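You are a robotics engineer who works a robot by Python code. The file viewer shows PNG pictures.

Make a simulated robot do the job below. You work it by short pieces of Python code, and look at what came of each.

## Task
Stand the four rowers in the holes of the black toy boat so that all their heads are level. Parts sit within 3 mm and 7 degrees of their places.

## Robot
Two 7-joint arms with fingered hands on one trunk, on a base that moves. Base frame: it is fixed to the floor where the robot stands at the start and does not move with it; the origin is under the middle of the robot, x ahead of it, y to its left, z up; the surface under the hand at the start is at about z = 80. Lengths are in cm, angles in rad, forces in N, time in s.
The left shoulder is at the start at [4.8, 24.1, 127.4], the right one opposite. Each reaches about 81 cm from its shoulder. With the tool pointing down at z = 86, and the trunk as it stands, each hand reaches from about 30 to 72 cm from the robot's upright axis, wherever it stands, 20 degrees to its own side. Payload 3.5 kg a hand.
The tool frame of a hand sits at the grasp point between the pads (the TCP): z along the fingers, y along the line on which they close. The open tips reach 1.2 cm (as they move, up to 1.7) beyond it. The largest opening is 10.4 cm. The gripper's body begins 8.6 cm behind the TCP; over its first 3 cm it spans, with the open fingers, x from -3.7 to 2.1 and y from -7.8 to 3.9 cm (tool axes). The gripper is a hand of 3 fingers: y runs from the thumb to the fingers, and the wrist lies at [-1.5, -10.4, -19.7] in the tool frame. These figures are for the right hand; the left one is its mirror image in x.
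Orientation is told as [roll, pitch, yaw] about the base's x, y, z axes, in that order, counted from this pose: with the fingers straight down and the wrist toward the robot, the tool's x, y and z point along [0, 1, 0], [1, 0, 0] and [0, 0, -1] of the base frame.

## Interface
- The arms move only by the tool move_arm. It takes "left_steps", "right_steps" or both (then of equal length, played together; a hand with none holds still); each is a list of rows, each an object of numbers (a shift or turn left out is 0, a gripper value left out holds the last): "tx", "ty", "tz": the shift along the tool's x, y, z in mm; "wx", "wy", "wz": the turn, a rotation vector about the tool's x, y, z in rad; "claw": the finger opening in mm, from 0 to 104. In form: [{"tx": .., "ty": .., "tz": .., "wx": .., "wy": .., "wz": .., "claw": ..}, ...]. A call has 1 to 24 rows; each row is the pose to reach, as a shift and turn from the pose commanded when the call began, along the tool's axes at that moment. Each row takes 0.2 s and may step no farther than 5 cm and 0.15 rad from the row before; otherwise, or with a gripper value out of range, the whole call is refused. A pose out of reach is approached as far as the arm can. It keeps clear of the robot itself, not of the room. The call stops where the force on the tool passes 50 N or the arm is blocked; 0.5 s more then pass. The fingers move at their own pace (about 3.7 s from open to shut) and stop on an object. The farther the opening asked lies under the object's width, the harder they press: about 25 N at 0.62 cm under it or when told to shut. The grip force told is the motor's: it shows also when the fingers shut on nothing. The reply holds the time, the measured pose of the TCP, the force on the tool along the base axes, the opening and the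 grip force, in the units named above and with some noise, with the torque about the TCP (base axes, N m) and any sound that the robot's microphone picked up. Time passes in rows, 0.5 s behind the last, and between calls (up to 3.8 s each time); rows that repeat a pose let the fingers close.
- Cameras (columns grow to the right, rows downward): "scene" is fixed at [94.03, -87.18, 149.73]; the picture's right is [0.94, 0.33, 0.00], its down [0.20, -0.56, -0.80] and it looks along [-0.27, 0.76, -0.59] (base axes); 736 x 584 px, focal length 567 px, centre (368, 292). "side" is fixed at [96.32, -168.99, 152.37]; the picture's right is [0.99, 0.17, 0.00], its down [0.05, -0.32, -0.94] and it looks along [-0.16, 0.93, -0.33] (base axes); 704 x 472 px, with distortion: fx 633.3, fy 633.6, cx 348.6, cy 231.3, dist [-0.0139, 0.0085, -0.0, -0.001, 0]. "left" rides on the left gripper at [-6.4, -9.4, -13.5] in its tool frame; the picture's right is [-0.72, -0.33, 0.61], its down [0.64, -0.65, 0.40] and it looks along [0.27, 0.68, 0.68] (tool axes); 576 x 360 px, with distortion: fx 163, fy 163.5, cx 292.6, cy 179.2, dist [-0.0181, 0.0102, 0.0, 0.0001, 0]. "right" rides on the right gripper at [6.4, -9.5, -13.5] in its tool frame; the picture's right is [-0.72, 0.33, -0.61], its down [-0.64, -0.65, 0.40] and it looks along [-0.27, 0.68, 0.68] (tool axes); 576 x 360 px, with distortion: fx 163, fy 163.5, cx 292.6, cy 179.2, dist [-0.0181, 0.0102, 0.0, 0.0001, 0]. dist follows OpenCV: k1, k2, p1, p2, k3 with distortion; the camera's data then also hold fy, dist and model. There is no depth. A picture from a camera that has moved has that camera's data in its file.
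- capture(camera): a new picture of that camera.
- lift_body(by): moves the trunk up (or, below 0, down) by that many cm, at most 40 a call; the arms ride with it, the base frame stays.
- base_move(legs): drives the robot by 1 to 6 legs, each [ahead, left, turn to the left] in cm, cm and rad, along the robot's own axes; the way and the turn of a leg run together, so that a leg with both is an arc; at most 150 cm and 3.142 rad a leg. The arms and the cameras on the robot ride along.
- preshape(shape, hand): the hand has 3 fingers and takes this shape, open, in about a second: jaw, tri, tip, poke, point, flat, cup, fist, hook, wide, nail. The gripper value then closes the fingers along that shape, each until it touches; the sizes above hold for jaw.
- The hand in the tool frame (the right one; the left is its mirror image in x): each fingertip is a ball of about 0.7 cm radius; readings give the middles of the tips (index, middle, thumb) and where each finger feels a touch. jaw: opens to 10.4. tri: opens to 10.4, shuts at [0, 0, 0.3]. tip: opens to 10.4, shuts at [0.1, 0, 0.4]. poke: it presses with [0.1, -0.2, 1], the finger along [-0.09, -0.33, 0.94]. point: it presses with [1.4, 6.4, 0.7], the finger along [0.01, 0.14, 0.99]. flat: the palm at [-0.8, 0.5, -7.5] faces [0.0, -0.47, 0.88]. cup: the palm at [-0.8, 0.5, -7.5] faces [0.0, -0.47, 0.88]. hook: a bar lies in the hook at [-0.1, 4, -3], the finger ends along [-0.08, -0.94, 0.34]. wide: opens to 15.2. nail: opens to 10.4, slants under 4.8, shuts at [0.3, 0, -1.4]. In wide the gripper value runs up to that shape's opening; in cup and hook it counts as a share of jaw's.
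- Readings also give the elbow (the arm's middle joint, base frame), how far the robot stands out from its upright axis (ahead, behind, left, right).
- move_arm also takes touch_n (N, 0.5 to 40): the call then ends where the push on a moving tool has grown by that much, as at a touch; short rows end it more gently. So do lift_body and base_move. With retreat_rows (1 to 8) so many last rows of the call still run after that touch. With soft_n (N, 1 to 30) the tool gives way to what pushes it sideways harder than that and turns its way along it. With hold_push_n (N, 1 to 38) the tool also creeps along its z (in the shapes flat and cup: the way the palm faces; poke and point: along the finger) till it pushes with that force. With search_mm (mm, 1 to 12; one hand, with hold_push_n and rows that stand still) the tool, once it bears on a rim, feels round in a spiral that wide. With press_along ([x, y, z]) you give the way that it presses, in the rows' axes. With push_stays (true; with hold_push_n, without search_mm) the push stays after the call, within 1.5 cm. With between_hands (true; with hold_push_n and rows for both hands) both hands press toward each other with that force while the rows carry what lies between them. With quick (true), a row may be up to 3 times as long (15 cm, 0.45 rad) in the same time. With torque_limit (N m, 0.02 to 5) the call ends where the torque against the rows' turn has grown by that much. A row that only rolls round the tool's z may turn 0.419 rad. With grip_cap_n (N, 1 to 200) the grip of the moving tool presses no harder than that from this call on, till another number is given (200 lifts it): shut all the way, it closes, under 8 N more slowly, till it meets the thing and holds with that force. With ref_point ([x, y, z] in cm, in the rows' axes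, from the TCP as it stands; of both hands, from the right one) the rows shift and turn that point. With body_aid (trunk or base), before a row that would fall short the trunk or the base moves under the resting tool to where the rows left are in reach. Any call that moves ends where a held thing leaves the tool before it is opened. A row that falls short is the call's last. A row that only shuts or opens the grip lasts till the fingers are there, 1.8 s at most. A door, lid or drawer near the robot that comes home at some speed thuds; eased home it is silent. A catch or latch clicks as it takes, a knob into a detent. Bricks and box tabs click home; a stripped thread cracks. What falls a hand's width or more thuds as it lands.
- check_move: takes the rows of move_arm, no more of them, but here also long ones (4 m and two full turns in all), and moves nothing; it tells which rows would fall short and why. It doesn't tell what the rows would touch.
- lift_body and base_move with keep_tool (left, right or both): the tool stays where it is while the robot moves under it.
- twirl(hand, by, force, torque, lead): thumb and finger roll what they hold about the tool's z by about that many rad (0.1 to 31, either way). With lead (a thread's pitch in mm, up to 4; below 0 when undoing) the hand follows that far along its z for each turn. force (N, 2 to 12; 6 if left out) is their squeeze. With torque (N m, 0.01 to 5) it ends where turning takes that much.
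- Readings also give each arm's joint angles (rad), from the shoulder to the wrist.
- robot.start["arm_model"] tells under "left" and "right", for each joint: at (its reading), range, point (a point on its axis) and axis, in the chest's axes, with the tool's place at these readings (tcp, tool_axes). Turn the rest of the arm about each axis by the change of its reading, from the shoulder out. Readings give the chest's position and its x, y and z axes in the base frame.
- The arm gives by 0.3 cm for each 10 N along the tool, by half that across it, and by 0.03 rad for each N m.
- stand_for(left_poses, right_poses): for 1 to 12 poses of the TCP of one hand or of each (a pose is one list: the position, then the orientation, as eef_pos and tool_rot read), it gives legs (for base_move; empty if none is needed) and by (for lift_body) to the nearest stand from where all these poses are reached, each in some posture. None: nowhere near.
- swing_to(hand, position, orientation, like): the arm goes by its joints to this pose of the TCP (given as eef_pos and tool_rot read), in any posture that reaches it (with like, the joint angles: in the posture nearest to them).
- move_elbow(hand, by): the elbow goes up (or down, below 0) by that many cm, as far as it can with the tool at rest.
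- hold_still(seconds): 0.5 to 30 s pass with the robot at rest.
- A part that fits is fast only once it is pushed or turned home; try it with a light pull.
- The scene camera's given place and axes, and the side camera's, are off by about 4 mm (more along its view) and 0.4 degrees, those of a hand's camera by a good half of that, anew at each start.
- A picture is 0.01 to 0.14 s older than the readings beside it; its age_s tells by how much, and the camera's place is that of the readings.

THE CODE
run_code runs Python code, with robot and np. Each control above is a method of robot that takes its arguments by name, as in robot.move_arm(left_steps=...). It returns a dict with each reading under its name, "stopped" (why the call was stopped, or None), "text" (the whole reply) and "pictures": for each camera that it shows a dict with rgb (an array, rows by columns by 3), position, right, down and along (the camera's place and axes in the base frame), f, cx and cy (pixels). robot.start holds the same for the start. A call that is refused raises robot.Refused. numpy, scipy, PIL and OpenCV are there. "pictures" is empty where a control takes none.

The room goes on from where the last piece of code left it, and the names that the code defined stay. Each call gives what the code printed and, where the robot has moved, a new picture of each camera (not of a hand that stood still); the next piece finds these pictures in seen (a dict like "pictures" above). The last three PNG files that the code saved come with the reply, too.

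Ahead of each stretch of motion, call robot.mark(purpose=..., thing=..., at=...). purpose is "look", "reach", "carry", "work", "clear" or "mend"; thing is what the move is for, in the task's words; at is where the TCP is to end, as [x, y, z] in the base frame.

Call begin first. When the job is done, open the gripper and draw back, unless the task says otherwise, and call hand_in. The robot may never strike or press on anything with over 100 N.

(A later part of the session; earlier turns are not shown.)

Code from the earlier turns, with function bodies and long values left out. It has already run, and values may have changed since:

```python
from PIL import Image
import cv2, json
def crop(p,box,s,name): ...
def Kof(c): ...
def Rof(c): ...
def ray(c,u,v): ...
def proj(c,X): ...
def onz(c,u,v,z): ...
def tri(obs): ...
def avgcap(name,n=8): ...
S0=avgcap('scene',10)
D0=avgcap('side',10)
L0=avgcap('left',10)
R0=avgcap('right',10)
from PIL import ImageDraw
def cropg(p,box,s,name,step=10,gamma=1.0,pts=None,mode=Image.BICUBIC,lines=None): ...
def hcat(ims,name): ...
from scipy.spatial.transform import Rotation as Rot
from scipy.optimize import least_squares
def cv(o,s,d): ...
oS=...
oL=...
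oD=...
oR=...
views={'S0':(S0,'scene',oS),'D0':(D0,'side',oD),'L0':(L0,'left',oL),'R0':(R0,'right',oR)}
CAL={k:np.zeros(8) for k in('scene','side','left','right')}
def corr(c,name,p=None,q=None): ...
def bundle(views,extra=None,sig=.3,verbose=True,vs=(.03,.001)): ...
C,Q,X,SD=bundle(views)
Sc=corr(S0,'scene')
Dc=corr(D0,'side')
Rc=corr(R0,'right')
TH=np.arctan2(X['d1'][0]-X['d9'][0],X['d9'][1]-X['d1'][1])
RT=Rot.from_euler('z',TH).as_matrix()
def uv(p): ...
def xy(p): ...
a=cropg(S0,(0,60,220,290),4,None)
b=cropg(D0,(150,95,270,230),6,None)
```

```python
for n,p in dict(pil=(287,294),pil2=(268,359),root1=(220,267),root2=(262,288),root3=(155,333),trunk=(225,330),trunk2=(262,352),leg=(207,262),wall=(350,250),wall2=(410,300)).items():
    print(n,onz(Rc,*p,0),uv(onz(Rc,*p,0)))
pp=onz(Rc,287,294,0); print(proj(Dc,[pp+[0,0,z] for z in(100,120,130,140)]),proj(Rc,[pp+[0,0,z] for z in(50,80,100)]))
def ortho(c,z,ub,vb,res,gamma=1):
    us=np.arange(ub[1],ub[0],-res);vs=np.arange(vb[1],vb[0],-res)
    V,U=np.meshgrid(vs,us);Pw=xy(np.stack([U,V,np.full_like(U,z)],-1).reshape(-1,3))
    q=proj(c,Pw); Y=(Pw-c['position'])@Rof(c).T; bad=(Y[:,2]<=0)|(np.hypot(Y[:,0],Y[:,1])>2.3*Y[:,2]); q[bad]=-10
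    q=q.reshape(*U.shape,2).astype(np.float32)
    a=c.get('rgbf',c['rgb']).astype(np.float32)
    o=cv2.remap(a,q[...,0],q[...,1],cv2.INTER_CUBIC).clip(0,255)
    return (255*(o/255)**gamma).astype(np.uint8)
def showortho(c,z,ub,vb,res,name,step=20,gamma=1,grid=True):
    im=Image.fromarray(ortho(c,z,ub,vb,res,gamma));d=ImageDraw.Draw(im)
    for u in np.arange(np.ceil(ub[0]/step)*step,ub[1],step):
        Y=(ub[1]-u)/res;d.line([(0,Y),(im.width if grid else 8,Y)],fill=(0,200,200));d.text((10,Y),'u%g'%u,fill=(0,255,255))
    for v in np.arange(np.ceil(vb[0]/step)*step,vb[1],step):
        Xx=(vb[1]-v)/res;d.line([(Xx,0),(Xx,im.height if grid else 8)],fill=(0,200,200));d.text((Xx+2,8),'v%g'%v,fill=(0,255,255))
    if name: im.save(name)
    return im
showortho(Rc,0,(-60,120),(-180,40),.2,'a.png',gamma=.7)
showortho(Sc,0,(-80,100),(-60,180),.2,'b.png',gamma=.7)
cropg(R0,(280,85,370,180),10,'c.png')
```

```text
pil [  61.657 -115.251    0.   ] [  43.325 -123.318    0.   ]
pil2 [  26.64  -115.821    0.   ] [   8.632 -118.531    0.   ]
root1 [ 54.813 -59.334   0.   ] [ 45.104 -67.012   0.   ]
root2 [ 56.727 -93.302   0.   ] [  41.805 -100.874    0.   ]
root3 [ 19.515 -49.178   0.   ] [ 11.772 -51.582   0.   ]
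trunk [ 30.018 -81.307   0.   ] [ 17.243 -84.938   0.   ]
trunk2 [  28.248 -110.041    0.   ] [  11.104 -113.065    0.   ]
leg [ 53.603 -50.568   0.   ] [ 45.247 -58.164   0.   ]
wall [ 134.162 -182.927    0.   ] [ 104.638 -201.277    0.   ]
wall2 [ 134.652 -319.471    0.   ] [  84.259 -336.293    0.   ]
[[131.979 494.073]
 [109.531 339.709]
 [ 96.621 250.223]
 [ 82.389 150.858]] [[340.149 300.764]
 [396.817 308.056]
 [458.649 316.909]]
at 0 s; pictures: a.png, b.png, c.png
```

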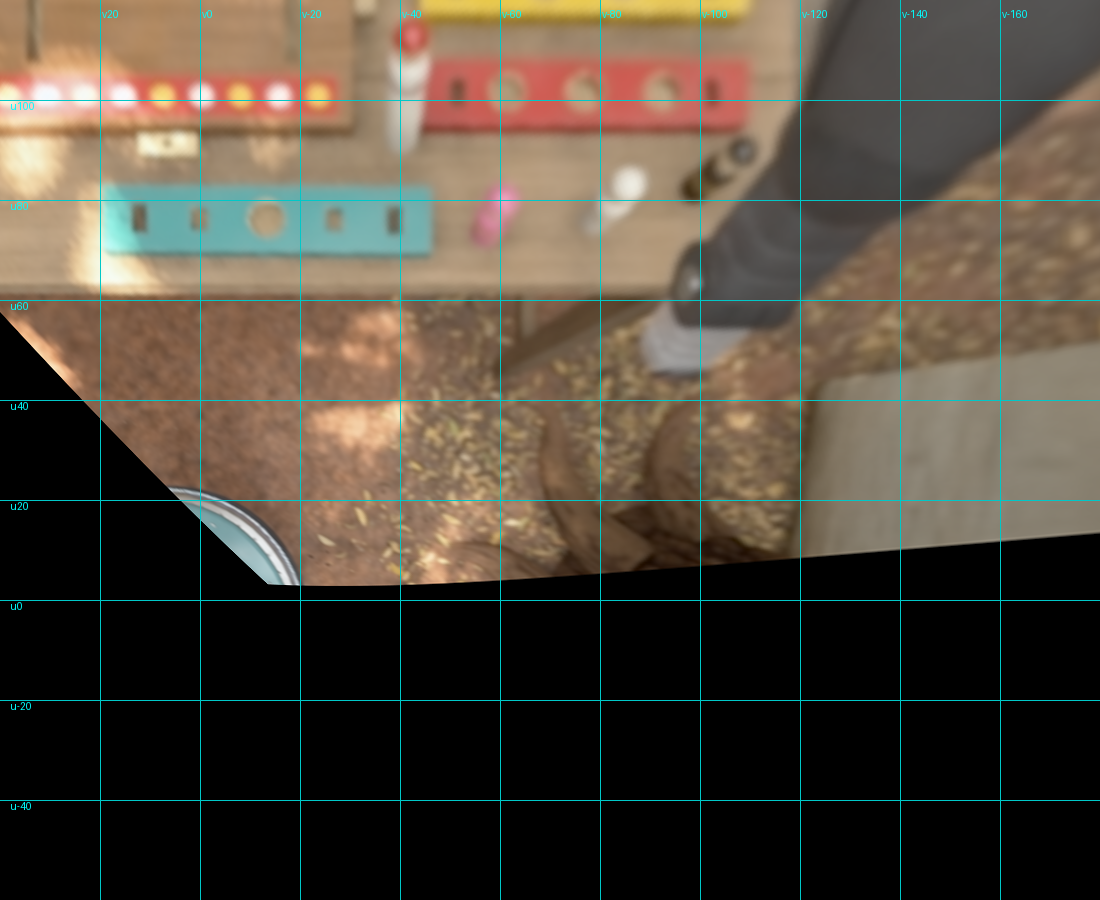

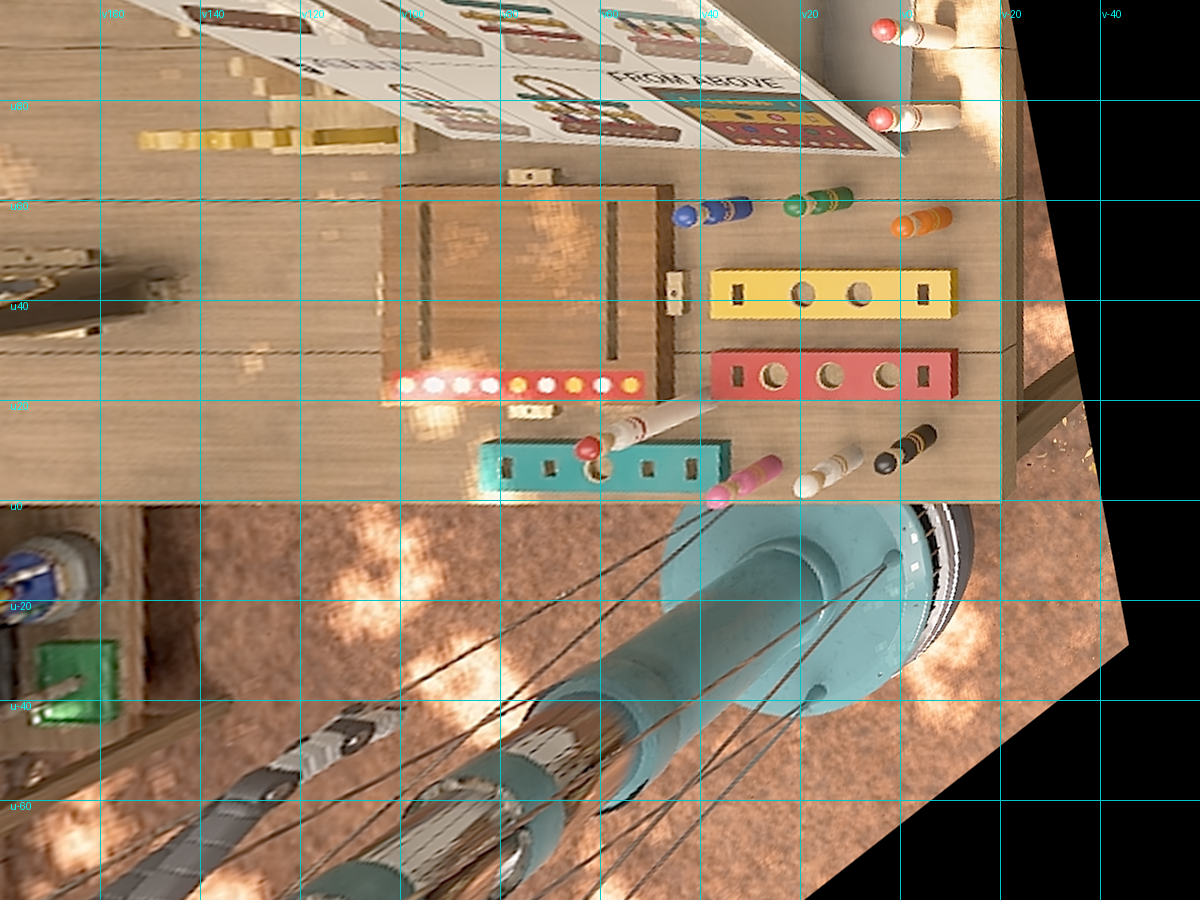

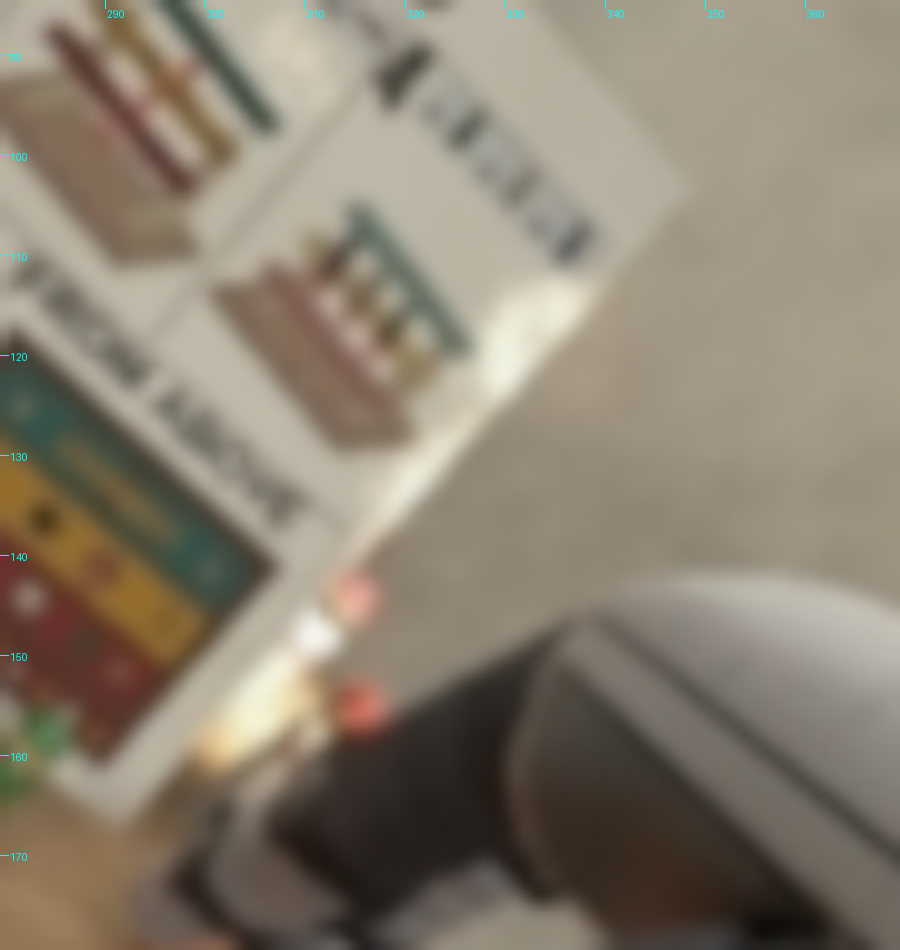

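```python
t=tri([(Sc,536,381.3),(Dc,455.3,237.3),(Rc,348.5,103)]);print('card top',uv(t[0]),t[1])
t=tri([(Sc,392.3,496),(Dc,382.5,345.5),(Rc,291,167.5)]);print('card bot',uv(t[0]),t[1])
print('B,C in right cam',proj(Rc,[X['B'],X['C']]))
RB=np.array([[0,1,0],[1,0,0],[0,0,-1.]]).T
def Rt(rpy): return Rot.from_euler('xyz',rpy).as_matrix()@RB
ST=dict(robot.start)
def upd(r,show=True):
    global ST
    ST={**ST,**{k:v for k,v in r.items() if k!='pictures'}}
    if show:
        print('stopped:',r.get('stopped'),'| t',r.get('time_s'))
        print({k:ST[k] for k in('right_eef_pos','right_tool_rot','right_wrist_force','right_torque','right_finger_gap','right_finger_force','right_fingertips','right_joint angles','right_elbow','robot x, y, heading','chest position')}, 'uv',uv(ST['right_eef_pos']))
        ex={k:v for k,v in r.items() if k not in robot.start}
        if ex: print(ex)
    return r
def pose(): return np.array(ST['right_eef_pos']),Rt(ST['right_tool_rot'])
def totool(p):
    p0,R=pose(); return (np.array(p)-p0)@R
for n,s,d in [('mMCP',(159.5,207),(240.3,179.5)),('mPIP',(181.5,240),(252,196.7)),('mDIP',(187,259.5),(253.7,209.5)),('tIP',(117.8,237),(206.5,202.8)),('wristcap',(27,101),(178,122.5))]:
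    t=tri([(Sc,*s),(Dc,*d)]);print(n,totool(t[0]),t[1])
from scipy.interpolate import splprep,splev
def smooth_path(pts,rad):
    # polyline with rounded corners
    pts=[np.array(p,float) for p in pts]; out=[pts[0]]
    rad=np.broadcast_to(rad,(max(len(pts)-2,1),))
    for i in range(1,len(pts)-1):
        a,b,c=pts[i-1:i+2];la=np.linalg.norm((b-a)[:3]);lc=np.linalg.norm((c-b)[:3])
        ra=min(rad[i-1],la*(.9 if i==1 else .5));rc=min(rad[i-1],lc*(.9 if i==len(pts)-2 else .5))
        p=b+(a-b)*ra/la;q=b+(c-b)*rc/lc
        out+=[(1-s)**2*p+2*s*(1-s)*b+s*s*q for s in np.linspace(0,1,15)]
    out.append(pts[-1]);return np.array(out)
def plan(wps,n=None,rad=5,vmax=3.6):
    # wps: [x,y,z,roll,pitch,yaw] in base frame
    p0=np.r_[ST['right_eef_pos'],ST['right_tool_rot']]
    P=smooth_path([p0]+list(wps),rad)
    dP=np.diff(P,axis=0)
    s=np.r_[0,np.cumsum(np.maximum(np.linalg.norm(dP[:,:3],axis=1),30*np.linalg.norm(dP[:,3:],axis=1))+1e-9)]
    if n is None: n=int(np.clip(np.ceil(s[-1]/vmax*1.45),3,24))
    t=(np.arange(n)+.5)/n; w=np.minimum(1,np.minimum(t,1-t)/.28); ss=np.cumsum(w)/w.sum()*s[-1]
    return np.stack([np.interp(ss,s,P[:,k]) for k in range(6)],1)
def rows_of(path,claw=None):
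    p0,R0_=pose();rows=[]
    for i,q in enumerate(path):
        d=(q[:3]-p0)@R0_*10;w=Rot.from_matrix(R0_.T@Rt(q[3:])).as_rotvec()
        r=dict(tx=d[0],ty=d[1],tz=d[2],wx=w[0],wy=w[1],wz=w[2]);r={k:float(v) for k,v in r.items()}
        if claw is not None: r['claw']=float(claw if np.isscalar(claw) else claw[i])
        rows.append(r)
    return rows
AM=robot.start['arm_model']['right']
def fk(q):
    T=np.eye(4);pts=[]
    for i in range(7):
        p=np.array(AM['point'][i]);a=np.array(AM['axis'][i]);a=a/np.linalg.norm(a)
        pts.append((T@np.r_[p,1])[:3])
        R=Rot.from_rotvec(a*(q[i]-AM['at'][i])).as_matrix();M=np.eye(4);M[:3,:3]=R;M[:3,3]=p-R@p;T=T@M
    return (T@np.r_[AM['tcp'],1])[:3],T[:3,:3]@np.array(AM['tool_axes']).T,np.array(pts)
def chest(st,dz=0):
    Rz=Rot.from_euler('z',st[2]).as_matrix()
    return np.array([st[0],st[1],127.61+dz])+Rz@[2.78,0,0],Rz@Rot.from_euler('y',.0785).as_matrix()
def ik(p,rpy,st,dz=0,q0=None):
    c,Rc_=chest(st,dz);pl=(np.array(p)-c)@Rc_;Rl=Rc_.T@Rt(rpy);q0=np.array(AM['at'] if q0 is None else q0);rg=np.array(AM['range'])
    def f(q):
        a,R,_=fk(q);return np.r_[a-pl,30*Rot.from_matrix(Rl.T@R).as_rotvec(),.1*(q-q0)]
    s=least_squares(f,np.clip(q0,rg[:,0]+.01,rg[:,1]-.01),bounds=(rg[:,0],rg[:,1]));a,R,pts=fk(s.x)
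    return s.x,np.linalg.norm(s.fun[:6]),pts@Rc_.T+c
def stand(u,v,deg): p=xy([u,v,0]);return np.array([p[0],p[1],TH+np.radians(deg)])
for n,p,al,st in [('B',[78.4,-58.3,86.3],30,(12,-22,15)),('C',[85.75,-57.8,85.3],35,(18,-25,30)),('D',[92.56,-58.67,84.1],25,(21,-27,40)),('D',[92.56,-58.67,84.1],25,(21,-24,40)),('H4',[62.1,32.6,88.2],25,(5,12,35)),('H1',[62.1,20,88.2],15,(5,12,35))]:
    q,e,pts=ik(xy(p),[0,0,TH+np.radians(al)],stand(*st));print(n,q,round(e,2),'elbow',uv(pts[3]),'wrist',uv(pts[5]))
GOFF=np.array([-.25,.07,0])
gA=X['A']-Rt([0,0,0])@GOFF+[0,0,-2.5];print(gA)
pa=plan([[*(gA+[0,0,11]),0,0,0],[*(gA+[0,0,5.5]),0,0,0]],rad=8)
print(robot.check_move(right_steps=rows_of(pa,56))['text'])
```

```text
card top [ 89.725 -55.187 106.726] [array([ 0.1, -1.3]), array([-0.1,  1.2]), array([ 0.4, -0.3])]
card bot [ 74.654 -54.444  80.447] [array([-0.6, -0.1]), array([-0.4,  0.8]), array([ 0.2, -0.6])]
B,C in right cam [[314.497 155.583]
 [314.175 144.524]]
mMCP [-1.101  3.458 -8.066] [array([0.4, 0.5]), array([-0.2, -0.3])]
mPIP [-1.86   6.289 -4.308] [array([0., 0.]), array([-0., -0.])]
mDIP [-1.839  6.482 -1.328] [array([0.3, 0.3]), array([-0.2, -0.2])]
tIP [-0.925 -5.04  -2.03 ] [array([-0.3, -0.3]), array([0.1, 0.2])]
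wristcap [ -4.345  -8.707 -21.099] [array([0., 0.]), array([-0., -0.])]
B [ 0.722  0.774 -0.288  0.769  1.243 -0.955 -0.804] 0.0 elbow [ 43.11  -59.777 111.399] wrist [ 70.108 -64.823 106.027]
C [ 0.196  0.963  0.094  0.987  1.396 -0.919 -0.8  ] 0.0 elbow [ 50.807 -62.594 110.903] wrist [ 78.061 -65.021 105.026]
D [-0.054  0.966  0.362  0.942  1.347 -0.813 -0.64 ] 0.0 elbow [ 56.829 -61.477 110.932] wrist [ 83.734 -64.446 103.827]
D [ 0.566  1.402 -1.369  0.809 -0.12   0.44   1.848] 0.01 elbow [ 62.124 -59.08  120.791] wrist [ 83.727 -64.443 103.825]
H4 [ 0.795  0.334 -0.841  1.391  0.219 -1.278  0.912] 0.0 elbow [ 44.099   0.414 106.687] wrist [ 53.275  26.825 107.927]
H1 [ 0.55   0.627 -0.703  1.771  0.22  -1.391  1.048] 0.0 elbow [ 43.08  -10.448 105.713] wrist [ 52.406  15.846 107.927]
[ 56.896 -27.17   87.428]
every row is in reach
right fingertips at the last pose, as now bent (base frame): [[62.7, -26.6, 92.6], [62.8, -28.3, 92.5], [51.0, -27.2, 92.7]]
at 0 s; pictures: scene, side
```

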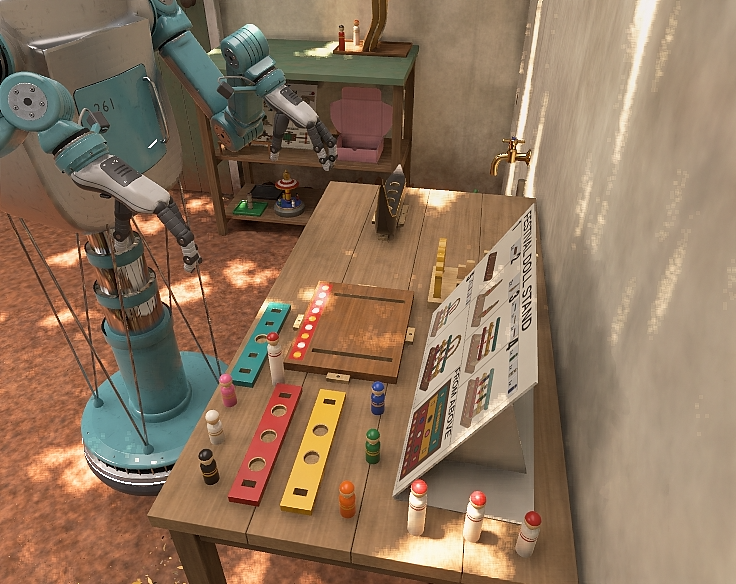

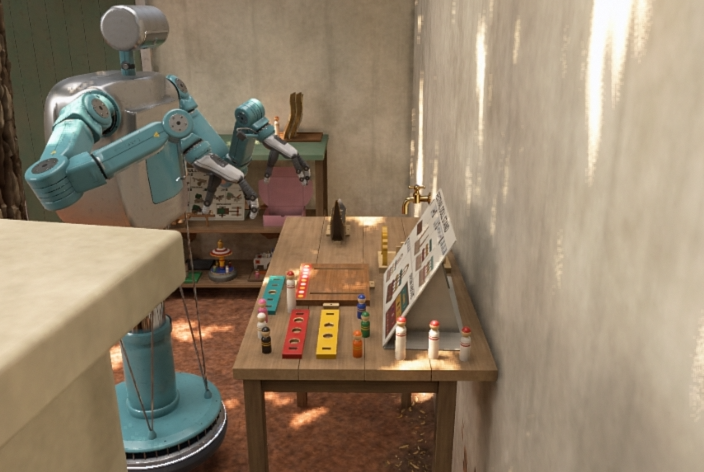

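```python
robot.mark(purpose='reach',thing='tallest rower',at=[float(v) for v in gA])
r=upd(robot.move_arm(right_steps=rows_of(pa,50)))
print(r['text'])
R1=avgcap('right',8);S1=avgcap('scene',6);D1=avgcap('side',6)
a=cropg(S1,(220,230,330,390),5,None);b=cropg(D1,(250,210,330,320),7,None);hcat([a,b],'a.png')
cropg(R1,(100,60,400,360),4,'b.png',pts=proj(corr(R1,'right'),list(X.values())))
```

```text
stopped: None | t 2.2
{'right_eef_pos': [56.77, -27.11, 92.88], 'right_tool_rot': [-0.001, 0.0, 0.002], 'right_wrist_force': [-0.7, 0.2, 0.3], 'right_torque': [-0.02, 0.04, 0.03], 'right_finger_gap': 4.91, 'right_finger_force': 0.1, 'right_fingertips': [[0.6, 3.16, 0.36], [-1.11, 3.17, 0.44], [-0.01, -3.29, 0.21]], 'right_joint angles': [0.728, 0.661, -0.667, 1.609, 0.545, -1.216, 0.576], 'right_elbow': [21.38, -40.96, 109.1], 'robot x, y, heading': [-0.08, 0.27, 0.002], 'chest position': [2.79, 0.06, 127.61]} uv [ 51.961 -35.465  92.88 ]
{"right joints allow a turn about the tool's z of": [2.094, -1.571]}
time_s: 2.2
left_eef_pos: [46.59, 7.87, 104.47]
left_tool_rot: [0.0, 0.0, 0.0]
left_wrist_force: [0.4, -0.2, -0.4]
left_torque: [0.01, 0.0, 0.01]
left_finger_gap: 10.35
left_finger_force: 0.0
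left_shape: jaw
left_fingertips: [[-0.57, 5.76, 0.32], [1.17, 5.96, 0.46], [0.01, -5.9, 0.19]]
left_joint angles: [0.658, 0.021, -0.552, 2.063, -0.019, -1.995, 0.545]
left_elbow: [23.42, 23.29, 103.64]
right_eef_pos: [56.77, -27.11, 92.88]
right_tool_rot: [-0.001, 0.0, 0.002]
right_wrist_force: [-0.7, 0.2, 0.3]
right_torque: [-0.02, 0.04, 0.03]
right_finger_gap: 4.91
right_finger_force: 0.1
right_shape: jaw
right_fingertips: [[0.6, 3.16, 0.36], [-1.11, 3.17, 0.44], [-0.01, -3.29, 0.21]]
right_joint angles: [0.728, 0.661, -0.667, 1.609, 0.545, -1.216, 0.576]
right_elbow: [21.38, -40.96, 109.1]
right joints allow a turn about the tool's z of: [2.094, -1.571]
trunk travel left (down, up): [-37.0, 38.4]
robot x, y, heading: [-0.08, 0.27, 0.002]
stands out: [63.4, 24.0, 30.4, 49.0]
chest position: [2.79, 0.06, 127.61]
chest axes: [[0.9969, 0.0, -0.0785], [0.0, 1.0, 0.0], [0.0785, 0.0, 0.9969]]
at 2 s; pictures: scene, right, side, a.png, b.png
```

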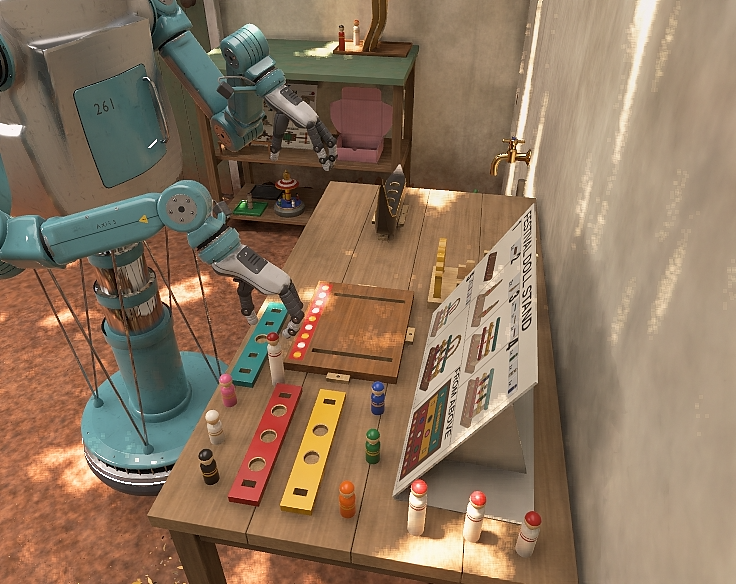

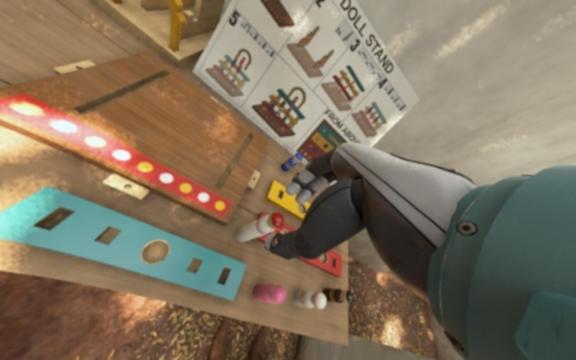

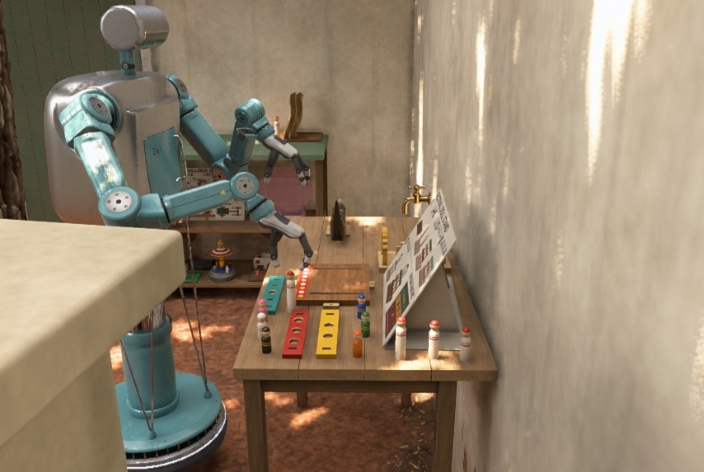

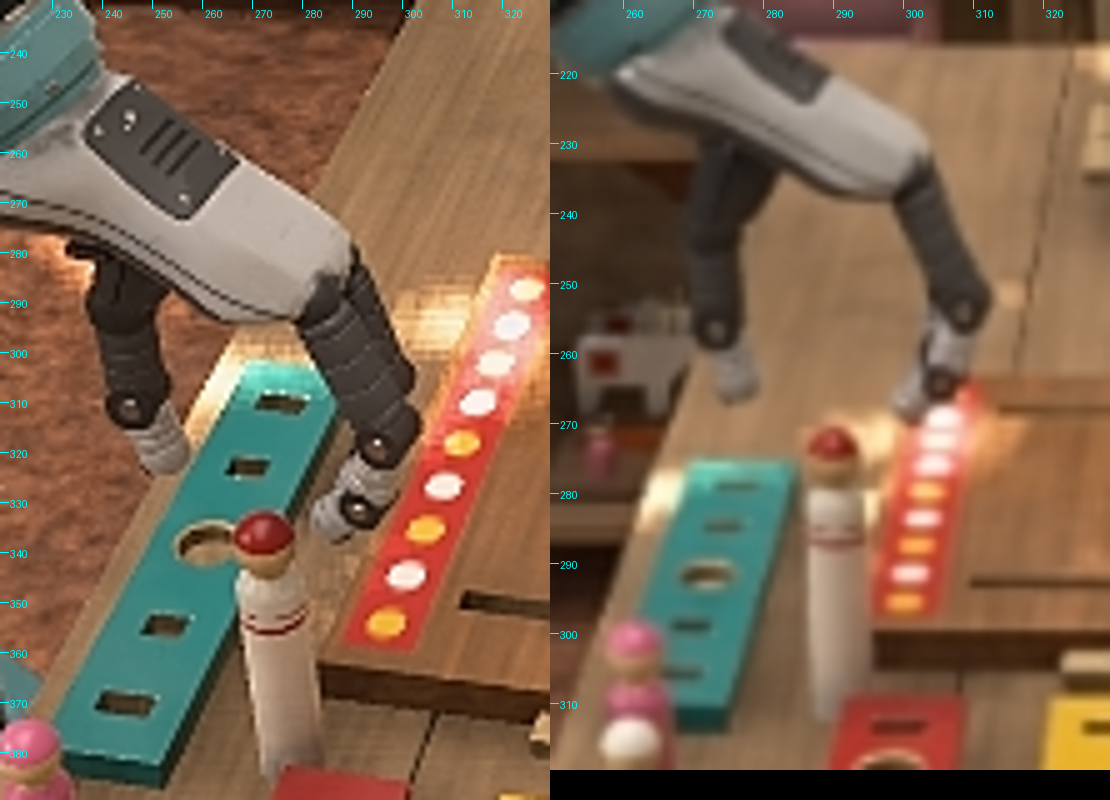

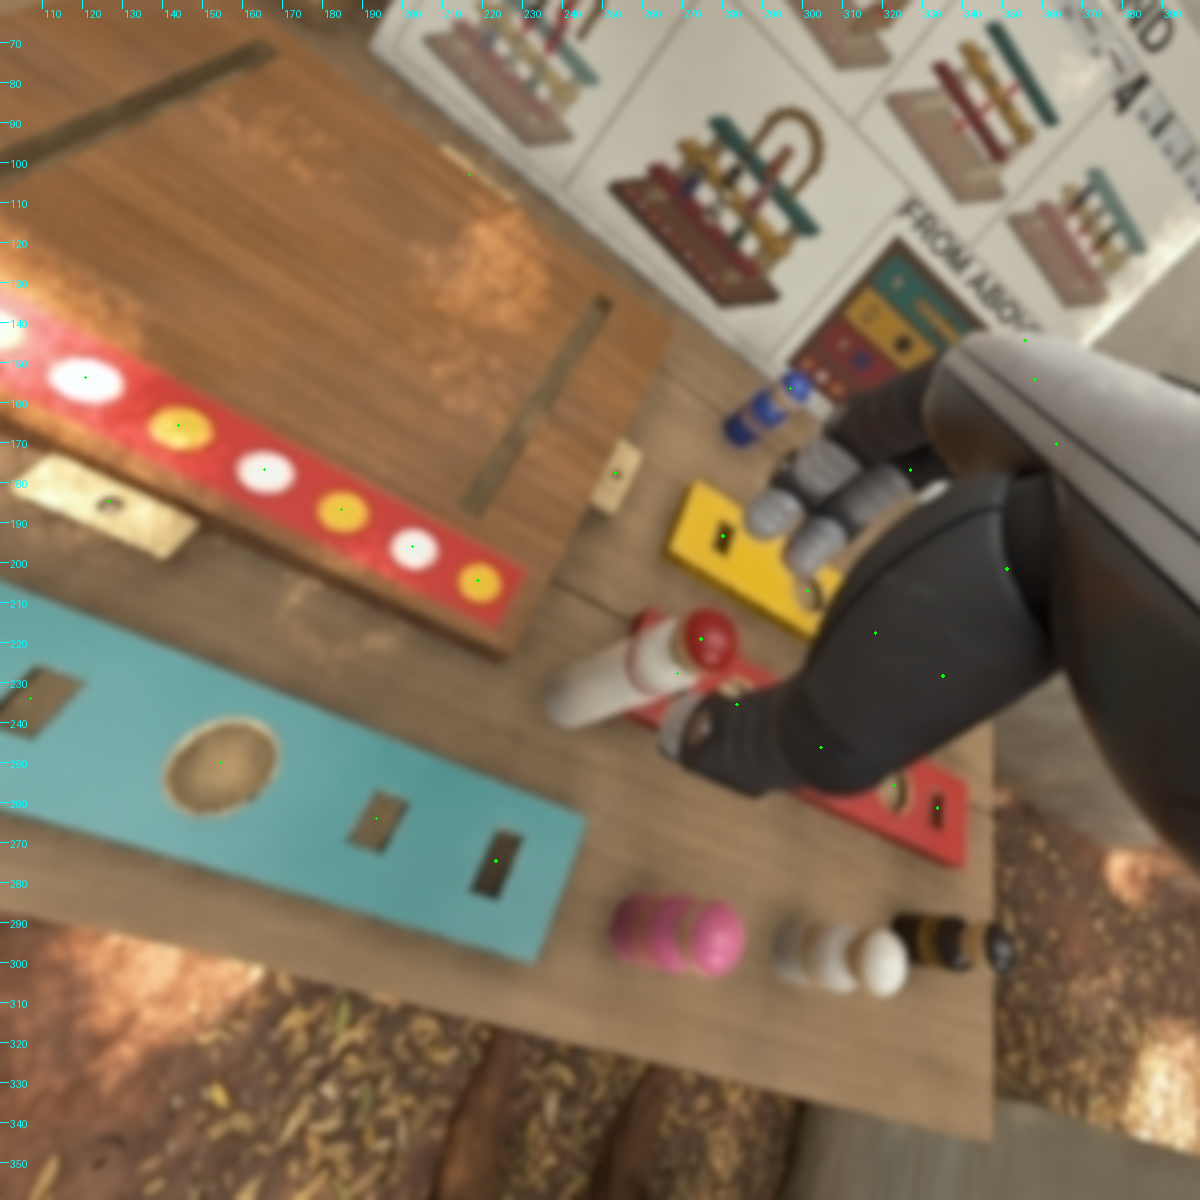

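```python
oR1=cv((100,60),4,dict(d1=(479,583),d2=(414,549),d3=(343,512),d4=(266,472),d5=(181,428),d6=(86,381),sf=(109,504),sr=(617,474),t1=(497,864),t2=(378,822),th=(221,767),y1=(724,538),r2=(938,811)))
views['R1']=(R1,'right',oR1)
C,Q,X,SD=bundle(views);CAL.update(C)
for k in C: print(k,C[k])
for k in 'ABCD': print(k,X[k],SD[k])
print(X['t1'],X['y2'])
def sph(c,P,r):
    P=np.array(P,float);d=P-c['position'];d/=np.linalg.norm(d);a=np.cross(d,[.1,.2,1]);a/=np.linalg.norm(a);b=np.cross(d,a)
    t=np.linspace(0,2*np.pi,40);return proj(c,P+r*(np.outer(np.cos(t),a)+np.outer(np.sin(t),b)))
def circ(c,P,r):
    t=np.linspace(0,2*np.pi,48);return proj(c,np.array(P)+r*np.stack([np.cos(t),np.sin(t),0*t],1))
def tips():
    p,R=pose();return p+np.array(ST['right_fingertips'])@R.T
def ov(c,head,h,rb=1.1):
    return [(sph(c,t,.72),(0,255,0)) for t in tips()]+[(sph(c,head,1.0),(0,255,255))]+[(circ(c,head+[0,0,-z],rb),(255,255,0)) for z in(2.7,h)]
hA=X['A'][2]-80
a=cropg(S1,(235,300,305,390),10,None,lines=ov(corr(S1,'scene'),X['A'],hA));b=cropg(D1,(265,250,315,320),12,None,lines=ov(corr(D1,'side'),X['A'],hA));hcat([a,b],'a.png')
cropg(R1,(225,170,325,260),12,'b.png',lines=ov(corr(R1,'right'),X['A'],hA))
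L1=avgcap('left',6)
cropg(L1,(460,0,576,110),10,'c.png',lines=ov(corr(L1,'left'),X['A'],hA))
```

```text
S0 rms 0.08 []
D0 rms 0.11 []
L0 rms 0.08 []
R0 rms 0.09 []
R1 rms 0.07 []
scene [ 0.156 -0.255 -0.781  0.001 -0.001 -0.001 -0.266 -0.237]
side [-0.071 -0.04   0.249  0.     0.003 -0.004 -0.233 -0.256]
left [ 0.242 -0.022 -0.102  0.001  0.001 -0.001 -0.357 -0.24 ]
right [-0.092 -0.124  0.024  0.001  0.    -0.002 -0.256 -0.356]
A [ 56.916 -27.463  89.967] [0.16  0.152 0.168]
B [ 86.33  -45.642  88.857] [0.176 0.207 0.215]
C [ 93.488 -44.071  87.837] [0.186 0.22  0.232]
D [100.344 -43.86   86.625] [0.199 0.23  0.246]
[ 50.787 -27.931  81.248] [ 69.909 -46.466  81.205]
at 2 s; pictures: a.png, b.png, c.png
```

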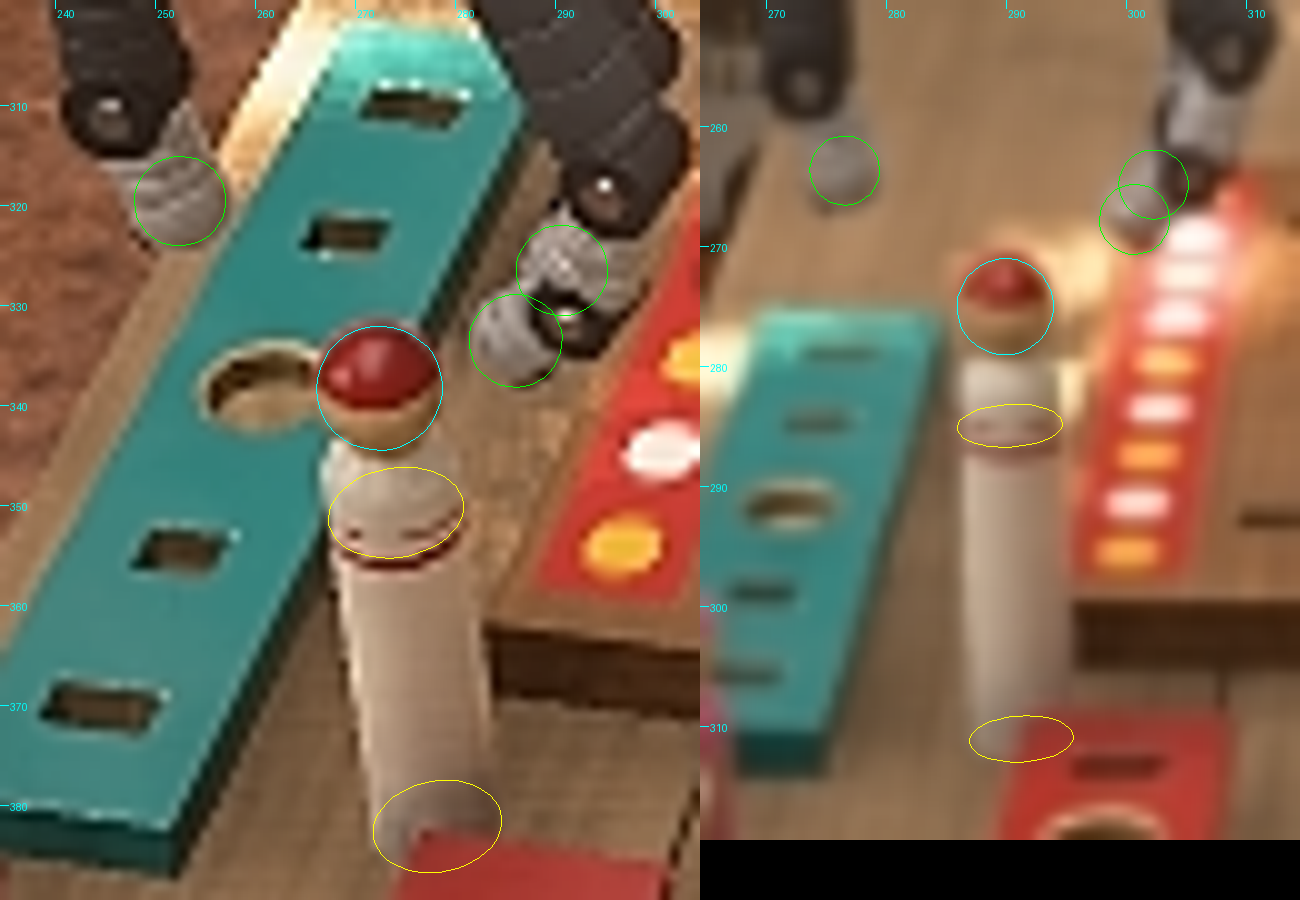

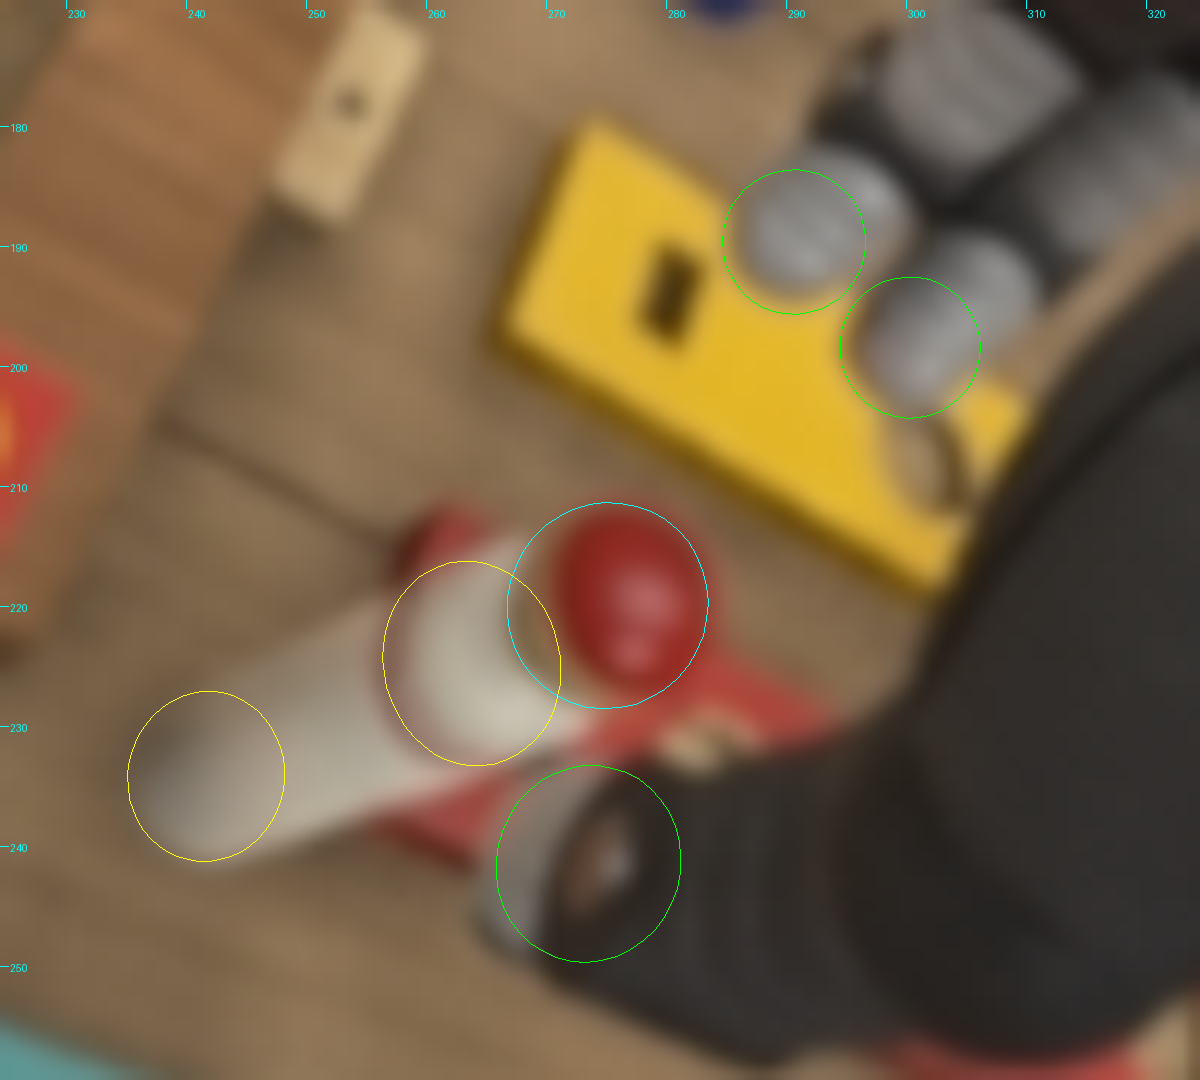

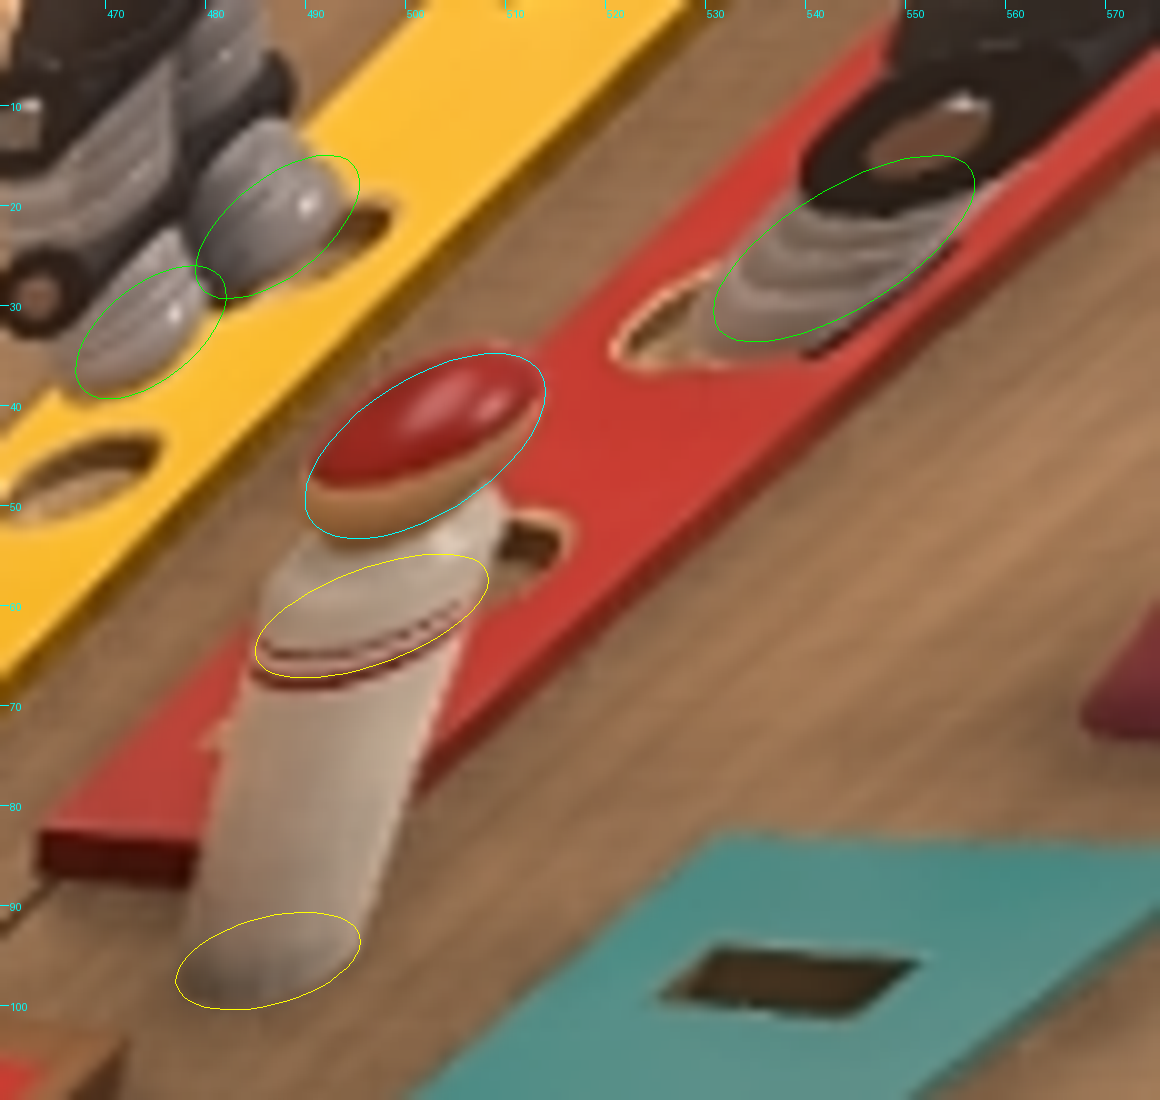

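```python
gA=np.array([56.76,-27.21,87.5])
r=upd(robot.move_arm(right_steps=rows_of(plan([[*gA,0,0,0]],n=5),[50,46,42,38,34])))
e=np.array(ST['right_eef_pos'])-gA;print(e)
if np.abs(e).max()<.2 and not r['stopped']:
    r=upd(robot.move_arm(right_steps=[dict(claw=0)],grip_cap_n=10))
    print([l for l in r['text'].split('\n') if 'left' not in l])
```

```text
stopped: None | t 3.7
{'right_eef_pos': [56.8, -27.33, 87.55], 'right_tool_rot': [-0.001, 0.0, 0.002], 'right_wrist_force': [0.3, -0.5, 0.4], 'right_torque': [0.03, 0.0, -0.01], 'right_finger_gap': 3.16, 'right_finger_force': 0.0, 'right_fingertips': [[0.63, 2.2, 0.39], [-1.15, 2.36, 0.4], [0.06, -1.97, 0.23]], 'right_joint angles': [0.665, 0.625, -0.688, 1.499, 0.489, -1.079, 0.564], 'right_elbow': [20.82, -40.18, 107.1], 'robot x, y, heading': [-0.08, 0.27, 0.002], 'chest position': [2.78, 0.06, 127.61]} uv [ 51.957 -35.687  87.55 ]
{"right joints allow a turn about the tool's z of": [1.92, -1.396]}
[ 0.04 -0.12  0.05]
stopped: None | t 5.3
{'right_eef_pos': [56.8, -27.34, 87.51], 'right_tool_rot': [-0.001, 0.0, 0.002], 'right_wrist_force': [0.6, -0.4, 0.5], 'right_torque': [0.01, -0.02, 0.0], 'right_finger_gap': 1.48, 'right_finger_force': 7.1, 'right_fingertips': [[0.58, 1.42, 0.42], [-1.08, 1.39, 0.39], [0.08, -1.62, 0.24]], 'right_joint angles': [0.665, 0.623, -0.688, 1.497, 0.489, -1.077, 0.564], 'right_elbow': [20.82, -40.18, 107.1], 'robot x, y, heading': [-0.08, 0.27, 0.002], 'chest position': [2.78, 0.06, 127.61]} uv [ 51.956 -35.697  87.51 ]
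{'left_mean force': [0.02, -0.04, 0.11], 'right_mean force': [0.21, -0.07, 0.13], 'right_touch': [[0.35, 0.97, 0.43], [-0.84, 0.86, 0.43], [-0.13, -0.97, 0.24]], "right joints allow a turn about the tool's z of": [1.92, -1.396]}
['time_s: 5.3', 'right_eef_pos: [56.8, -27.34, 87.51]', 'right_tool_rot: [-0.001, 0.0, 0.002]', 'right_wrist_force: [0.6, -0.4, 0.5]', 'right_mean force: [0.21, -0.07, 0.13]', 'right_torque: [0.01, -0.02, 0.0]', 'right_finger_gap: 1.48', 'right_finger_force: 7.1', 'right_shape: jaw', 'right_fingertips: [[0.58, 1.42, 0.42], [-1.08, 1.39, 0.39], [0.08, -1.62, 0.24]]', 'right_touch: [[0.35, 0.97, 0.43], [-0.84, 0.86, 0.43], [-0.13, -0.97, 0.24]]', 'right_joint angles: [0.665, 0.623, -0.688, 1.497, 0.489, -1.077, 0.564]', 'right_elbow: [20.82, -40.18, 107.1]', "right joints allow a turn about the tool's z of: [1.92, -1.396]", 'robot x, y, heading: [-0.08, 0.27, 0.002]', 'stands out: [62.2, 24.0, 30.4, 47.9]', 'chest position: [2.78, 0.06, 127.61]', 'chest axes: [[0.9969, 0.0, -0.0784], [0.0, 1.0, 0.0], [0.0784, 0.0, 0.9969]]']
at 5 s; pictures: scene, right, side
```

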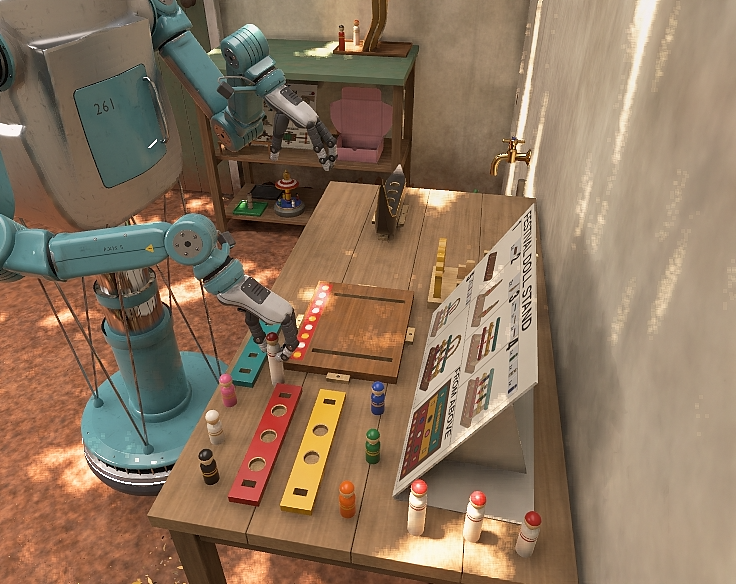

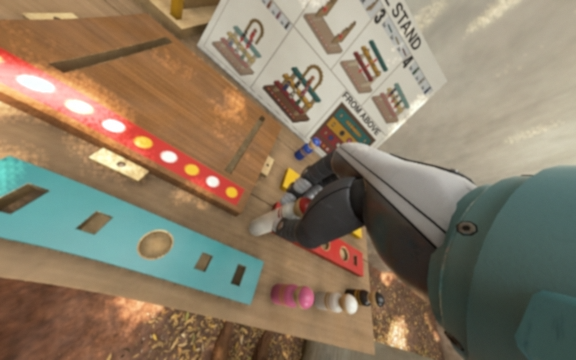

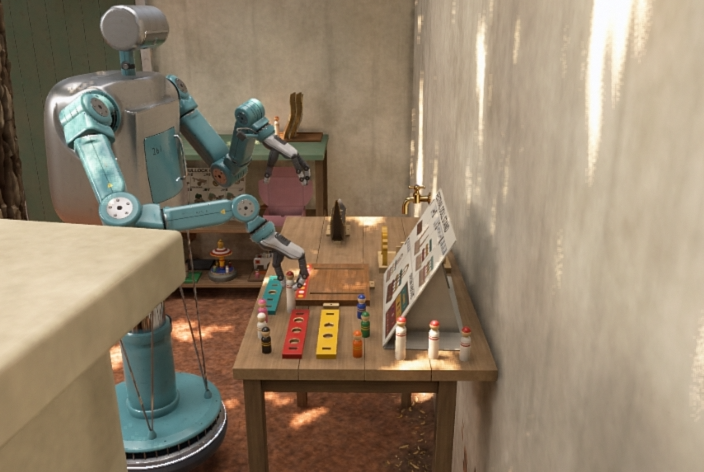

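```python
R2=avgcap('right',8);S2=avgcap('scene',6);L2=avgcap('left',6)
a=cropg(S2,(245,320,305,395),8,None,lines=ov(corr(S2,'scene'),X['A'],hA))
b=cropg(R2,(240,175,320,250),8,None,lines=ov(corr(R2,'right'),X['A'],hA))
c=cropg(L2,(465,25,530,105),8,None,lines=ov(corr(L2,'left'),X['A'],hA));hcat([a,b,c],'a.png')
def leg_to(st,cur=None):
    cur=np.array(ST['robot x, y, heading'] if cur is None else cur);dth=st[2]-cur[2]
    c,s=np.cos(cur[2]),np.sin(cur[2]);d=np.array([[c,s],[-s,c]])@(st[:2]-cur[:2])
    if abs(dth)>1e-6:
        V=np.array([[np.sin(dth),-(1-np.cos(dth))],[1-np.cos(dth),np.sin(dth)]])/dth;d=np.linalg.solve(V,d)
    return [float(d[0]),float(d[1]),float(dth)]
def along_leg(leg,cur,t):
    th=leg[2]*t+1e-9;V=np.array([[np.sin(th),-(1-np.cos(th))],[1-np.cos(th),np.sin(th)]])/th
    c,s=np.cos(cur[2]),np.sin(cur[2]);return np.r_[cur[:2]+np.array([[c,-s],[s,c]])@V@(np.array(leg[:2])*t),cur[2]+th]
def ride(p,a,b):
    return Rot.from_euler('z',b[2]-a[2]).apply(np.array(p)-[a[0],a[1],0])+[b[0],b[1],0]
def sweep(st,pts,cur=None):
    cur=np.array(ST['robot x, y, heading'] if cur is None else cur);lg=leg_to(st,cur);print('leg',np.array(lg))
    for t in np.linspace(0,1,6):
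        b=along_leg(lg,cur,t);print(round(t,1),uv([b[0],b[1],0])[:2].round(1),*[uv(ride(p,cur,b)).round(1) for p in pts])
    return lg
QS=stand(5,12,35)
lg=sweep(QS,[[54,-20,105],ST['left_eef_pos'],L2['position'],[47.7-3.2,-13.6,118.5]])
cropg(D0,(320,190,360,250),16,'b.png',gamma=.7)
```

```text
leg [ 7.761 10.519  0.762]
0.0 [-0.   0.3] [ 50.3 -28.  105. ] [ 47.2   0.7 104.5] [ 37.   -4.2 117.9] [ 41.9 -20.2 118.5]
0.2 [1.7 2.3] [ 55.7 -18.1 105. ] [ 48.3   9.8 104.5] [ 39.    3.4 117.9] [ 46.2 -11.7 118.5]
0.4 [3.1 4.5] [ 59.6  -7.4 105. ] [ 48.   19.  104.5] [ 39.7  11.3 117.9] [ 49.2  -2.5 118.5]
0.6 [4.1 6.9] [ 61.7   3.7 105. ] [ 46.3  28.1 104.5] [ 39.3  19.2 117.9] [ 50.8   7.  118.5]
0.8 [4.7 9.4] [ 62.2  15.  105. ] [ 43.3  36.8 104.5] [ 37.7  26.9 117.9] [ 50.9  16.6 118.5]
1.0 [ 5. 12.] [ 61.   26.3 105. ] [ 38.9  44.9 104.5] [ 34.9  34.3 117.9] [ 49.5  26.1 118.5]
at 5 s; pictures: a.png, b.png
```

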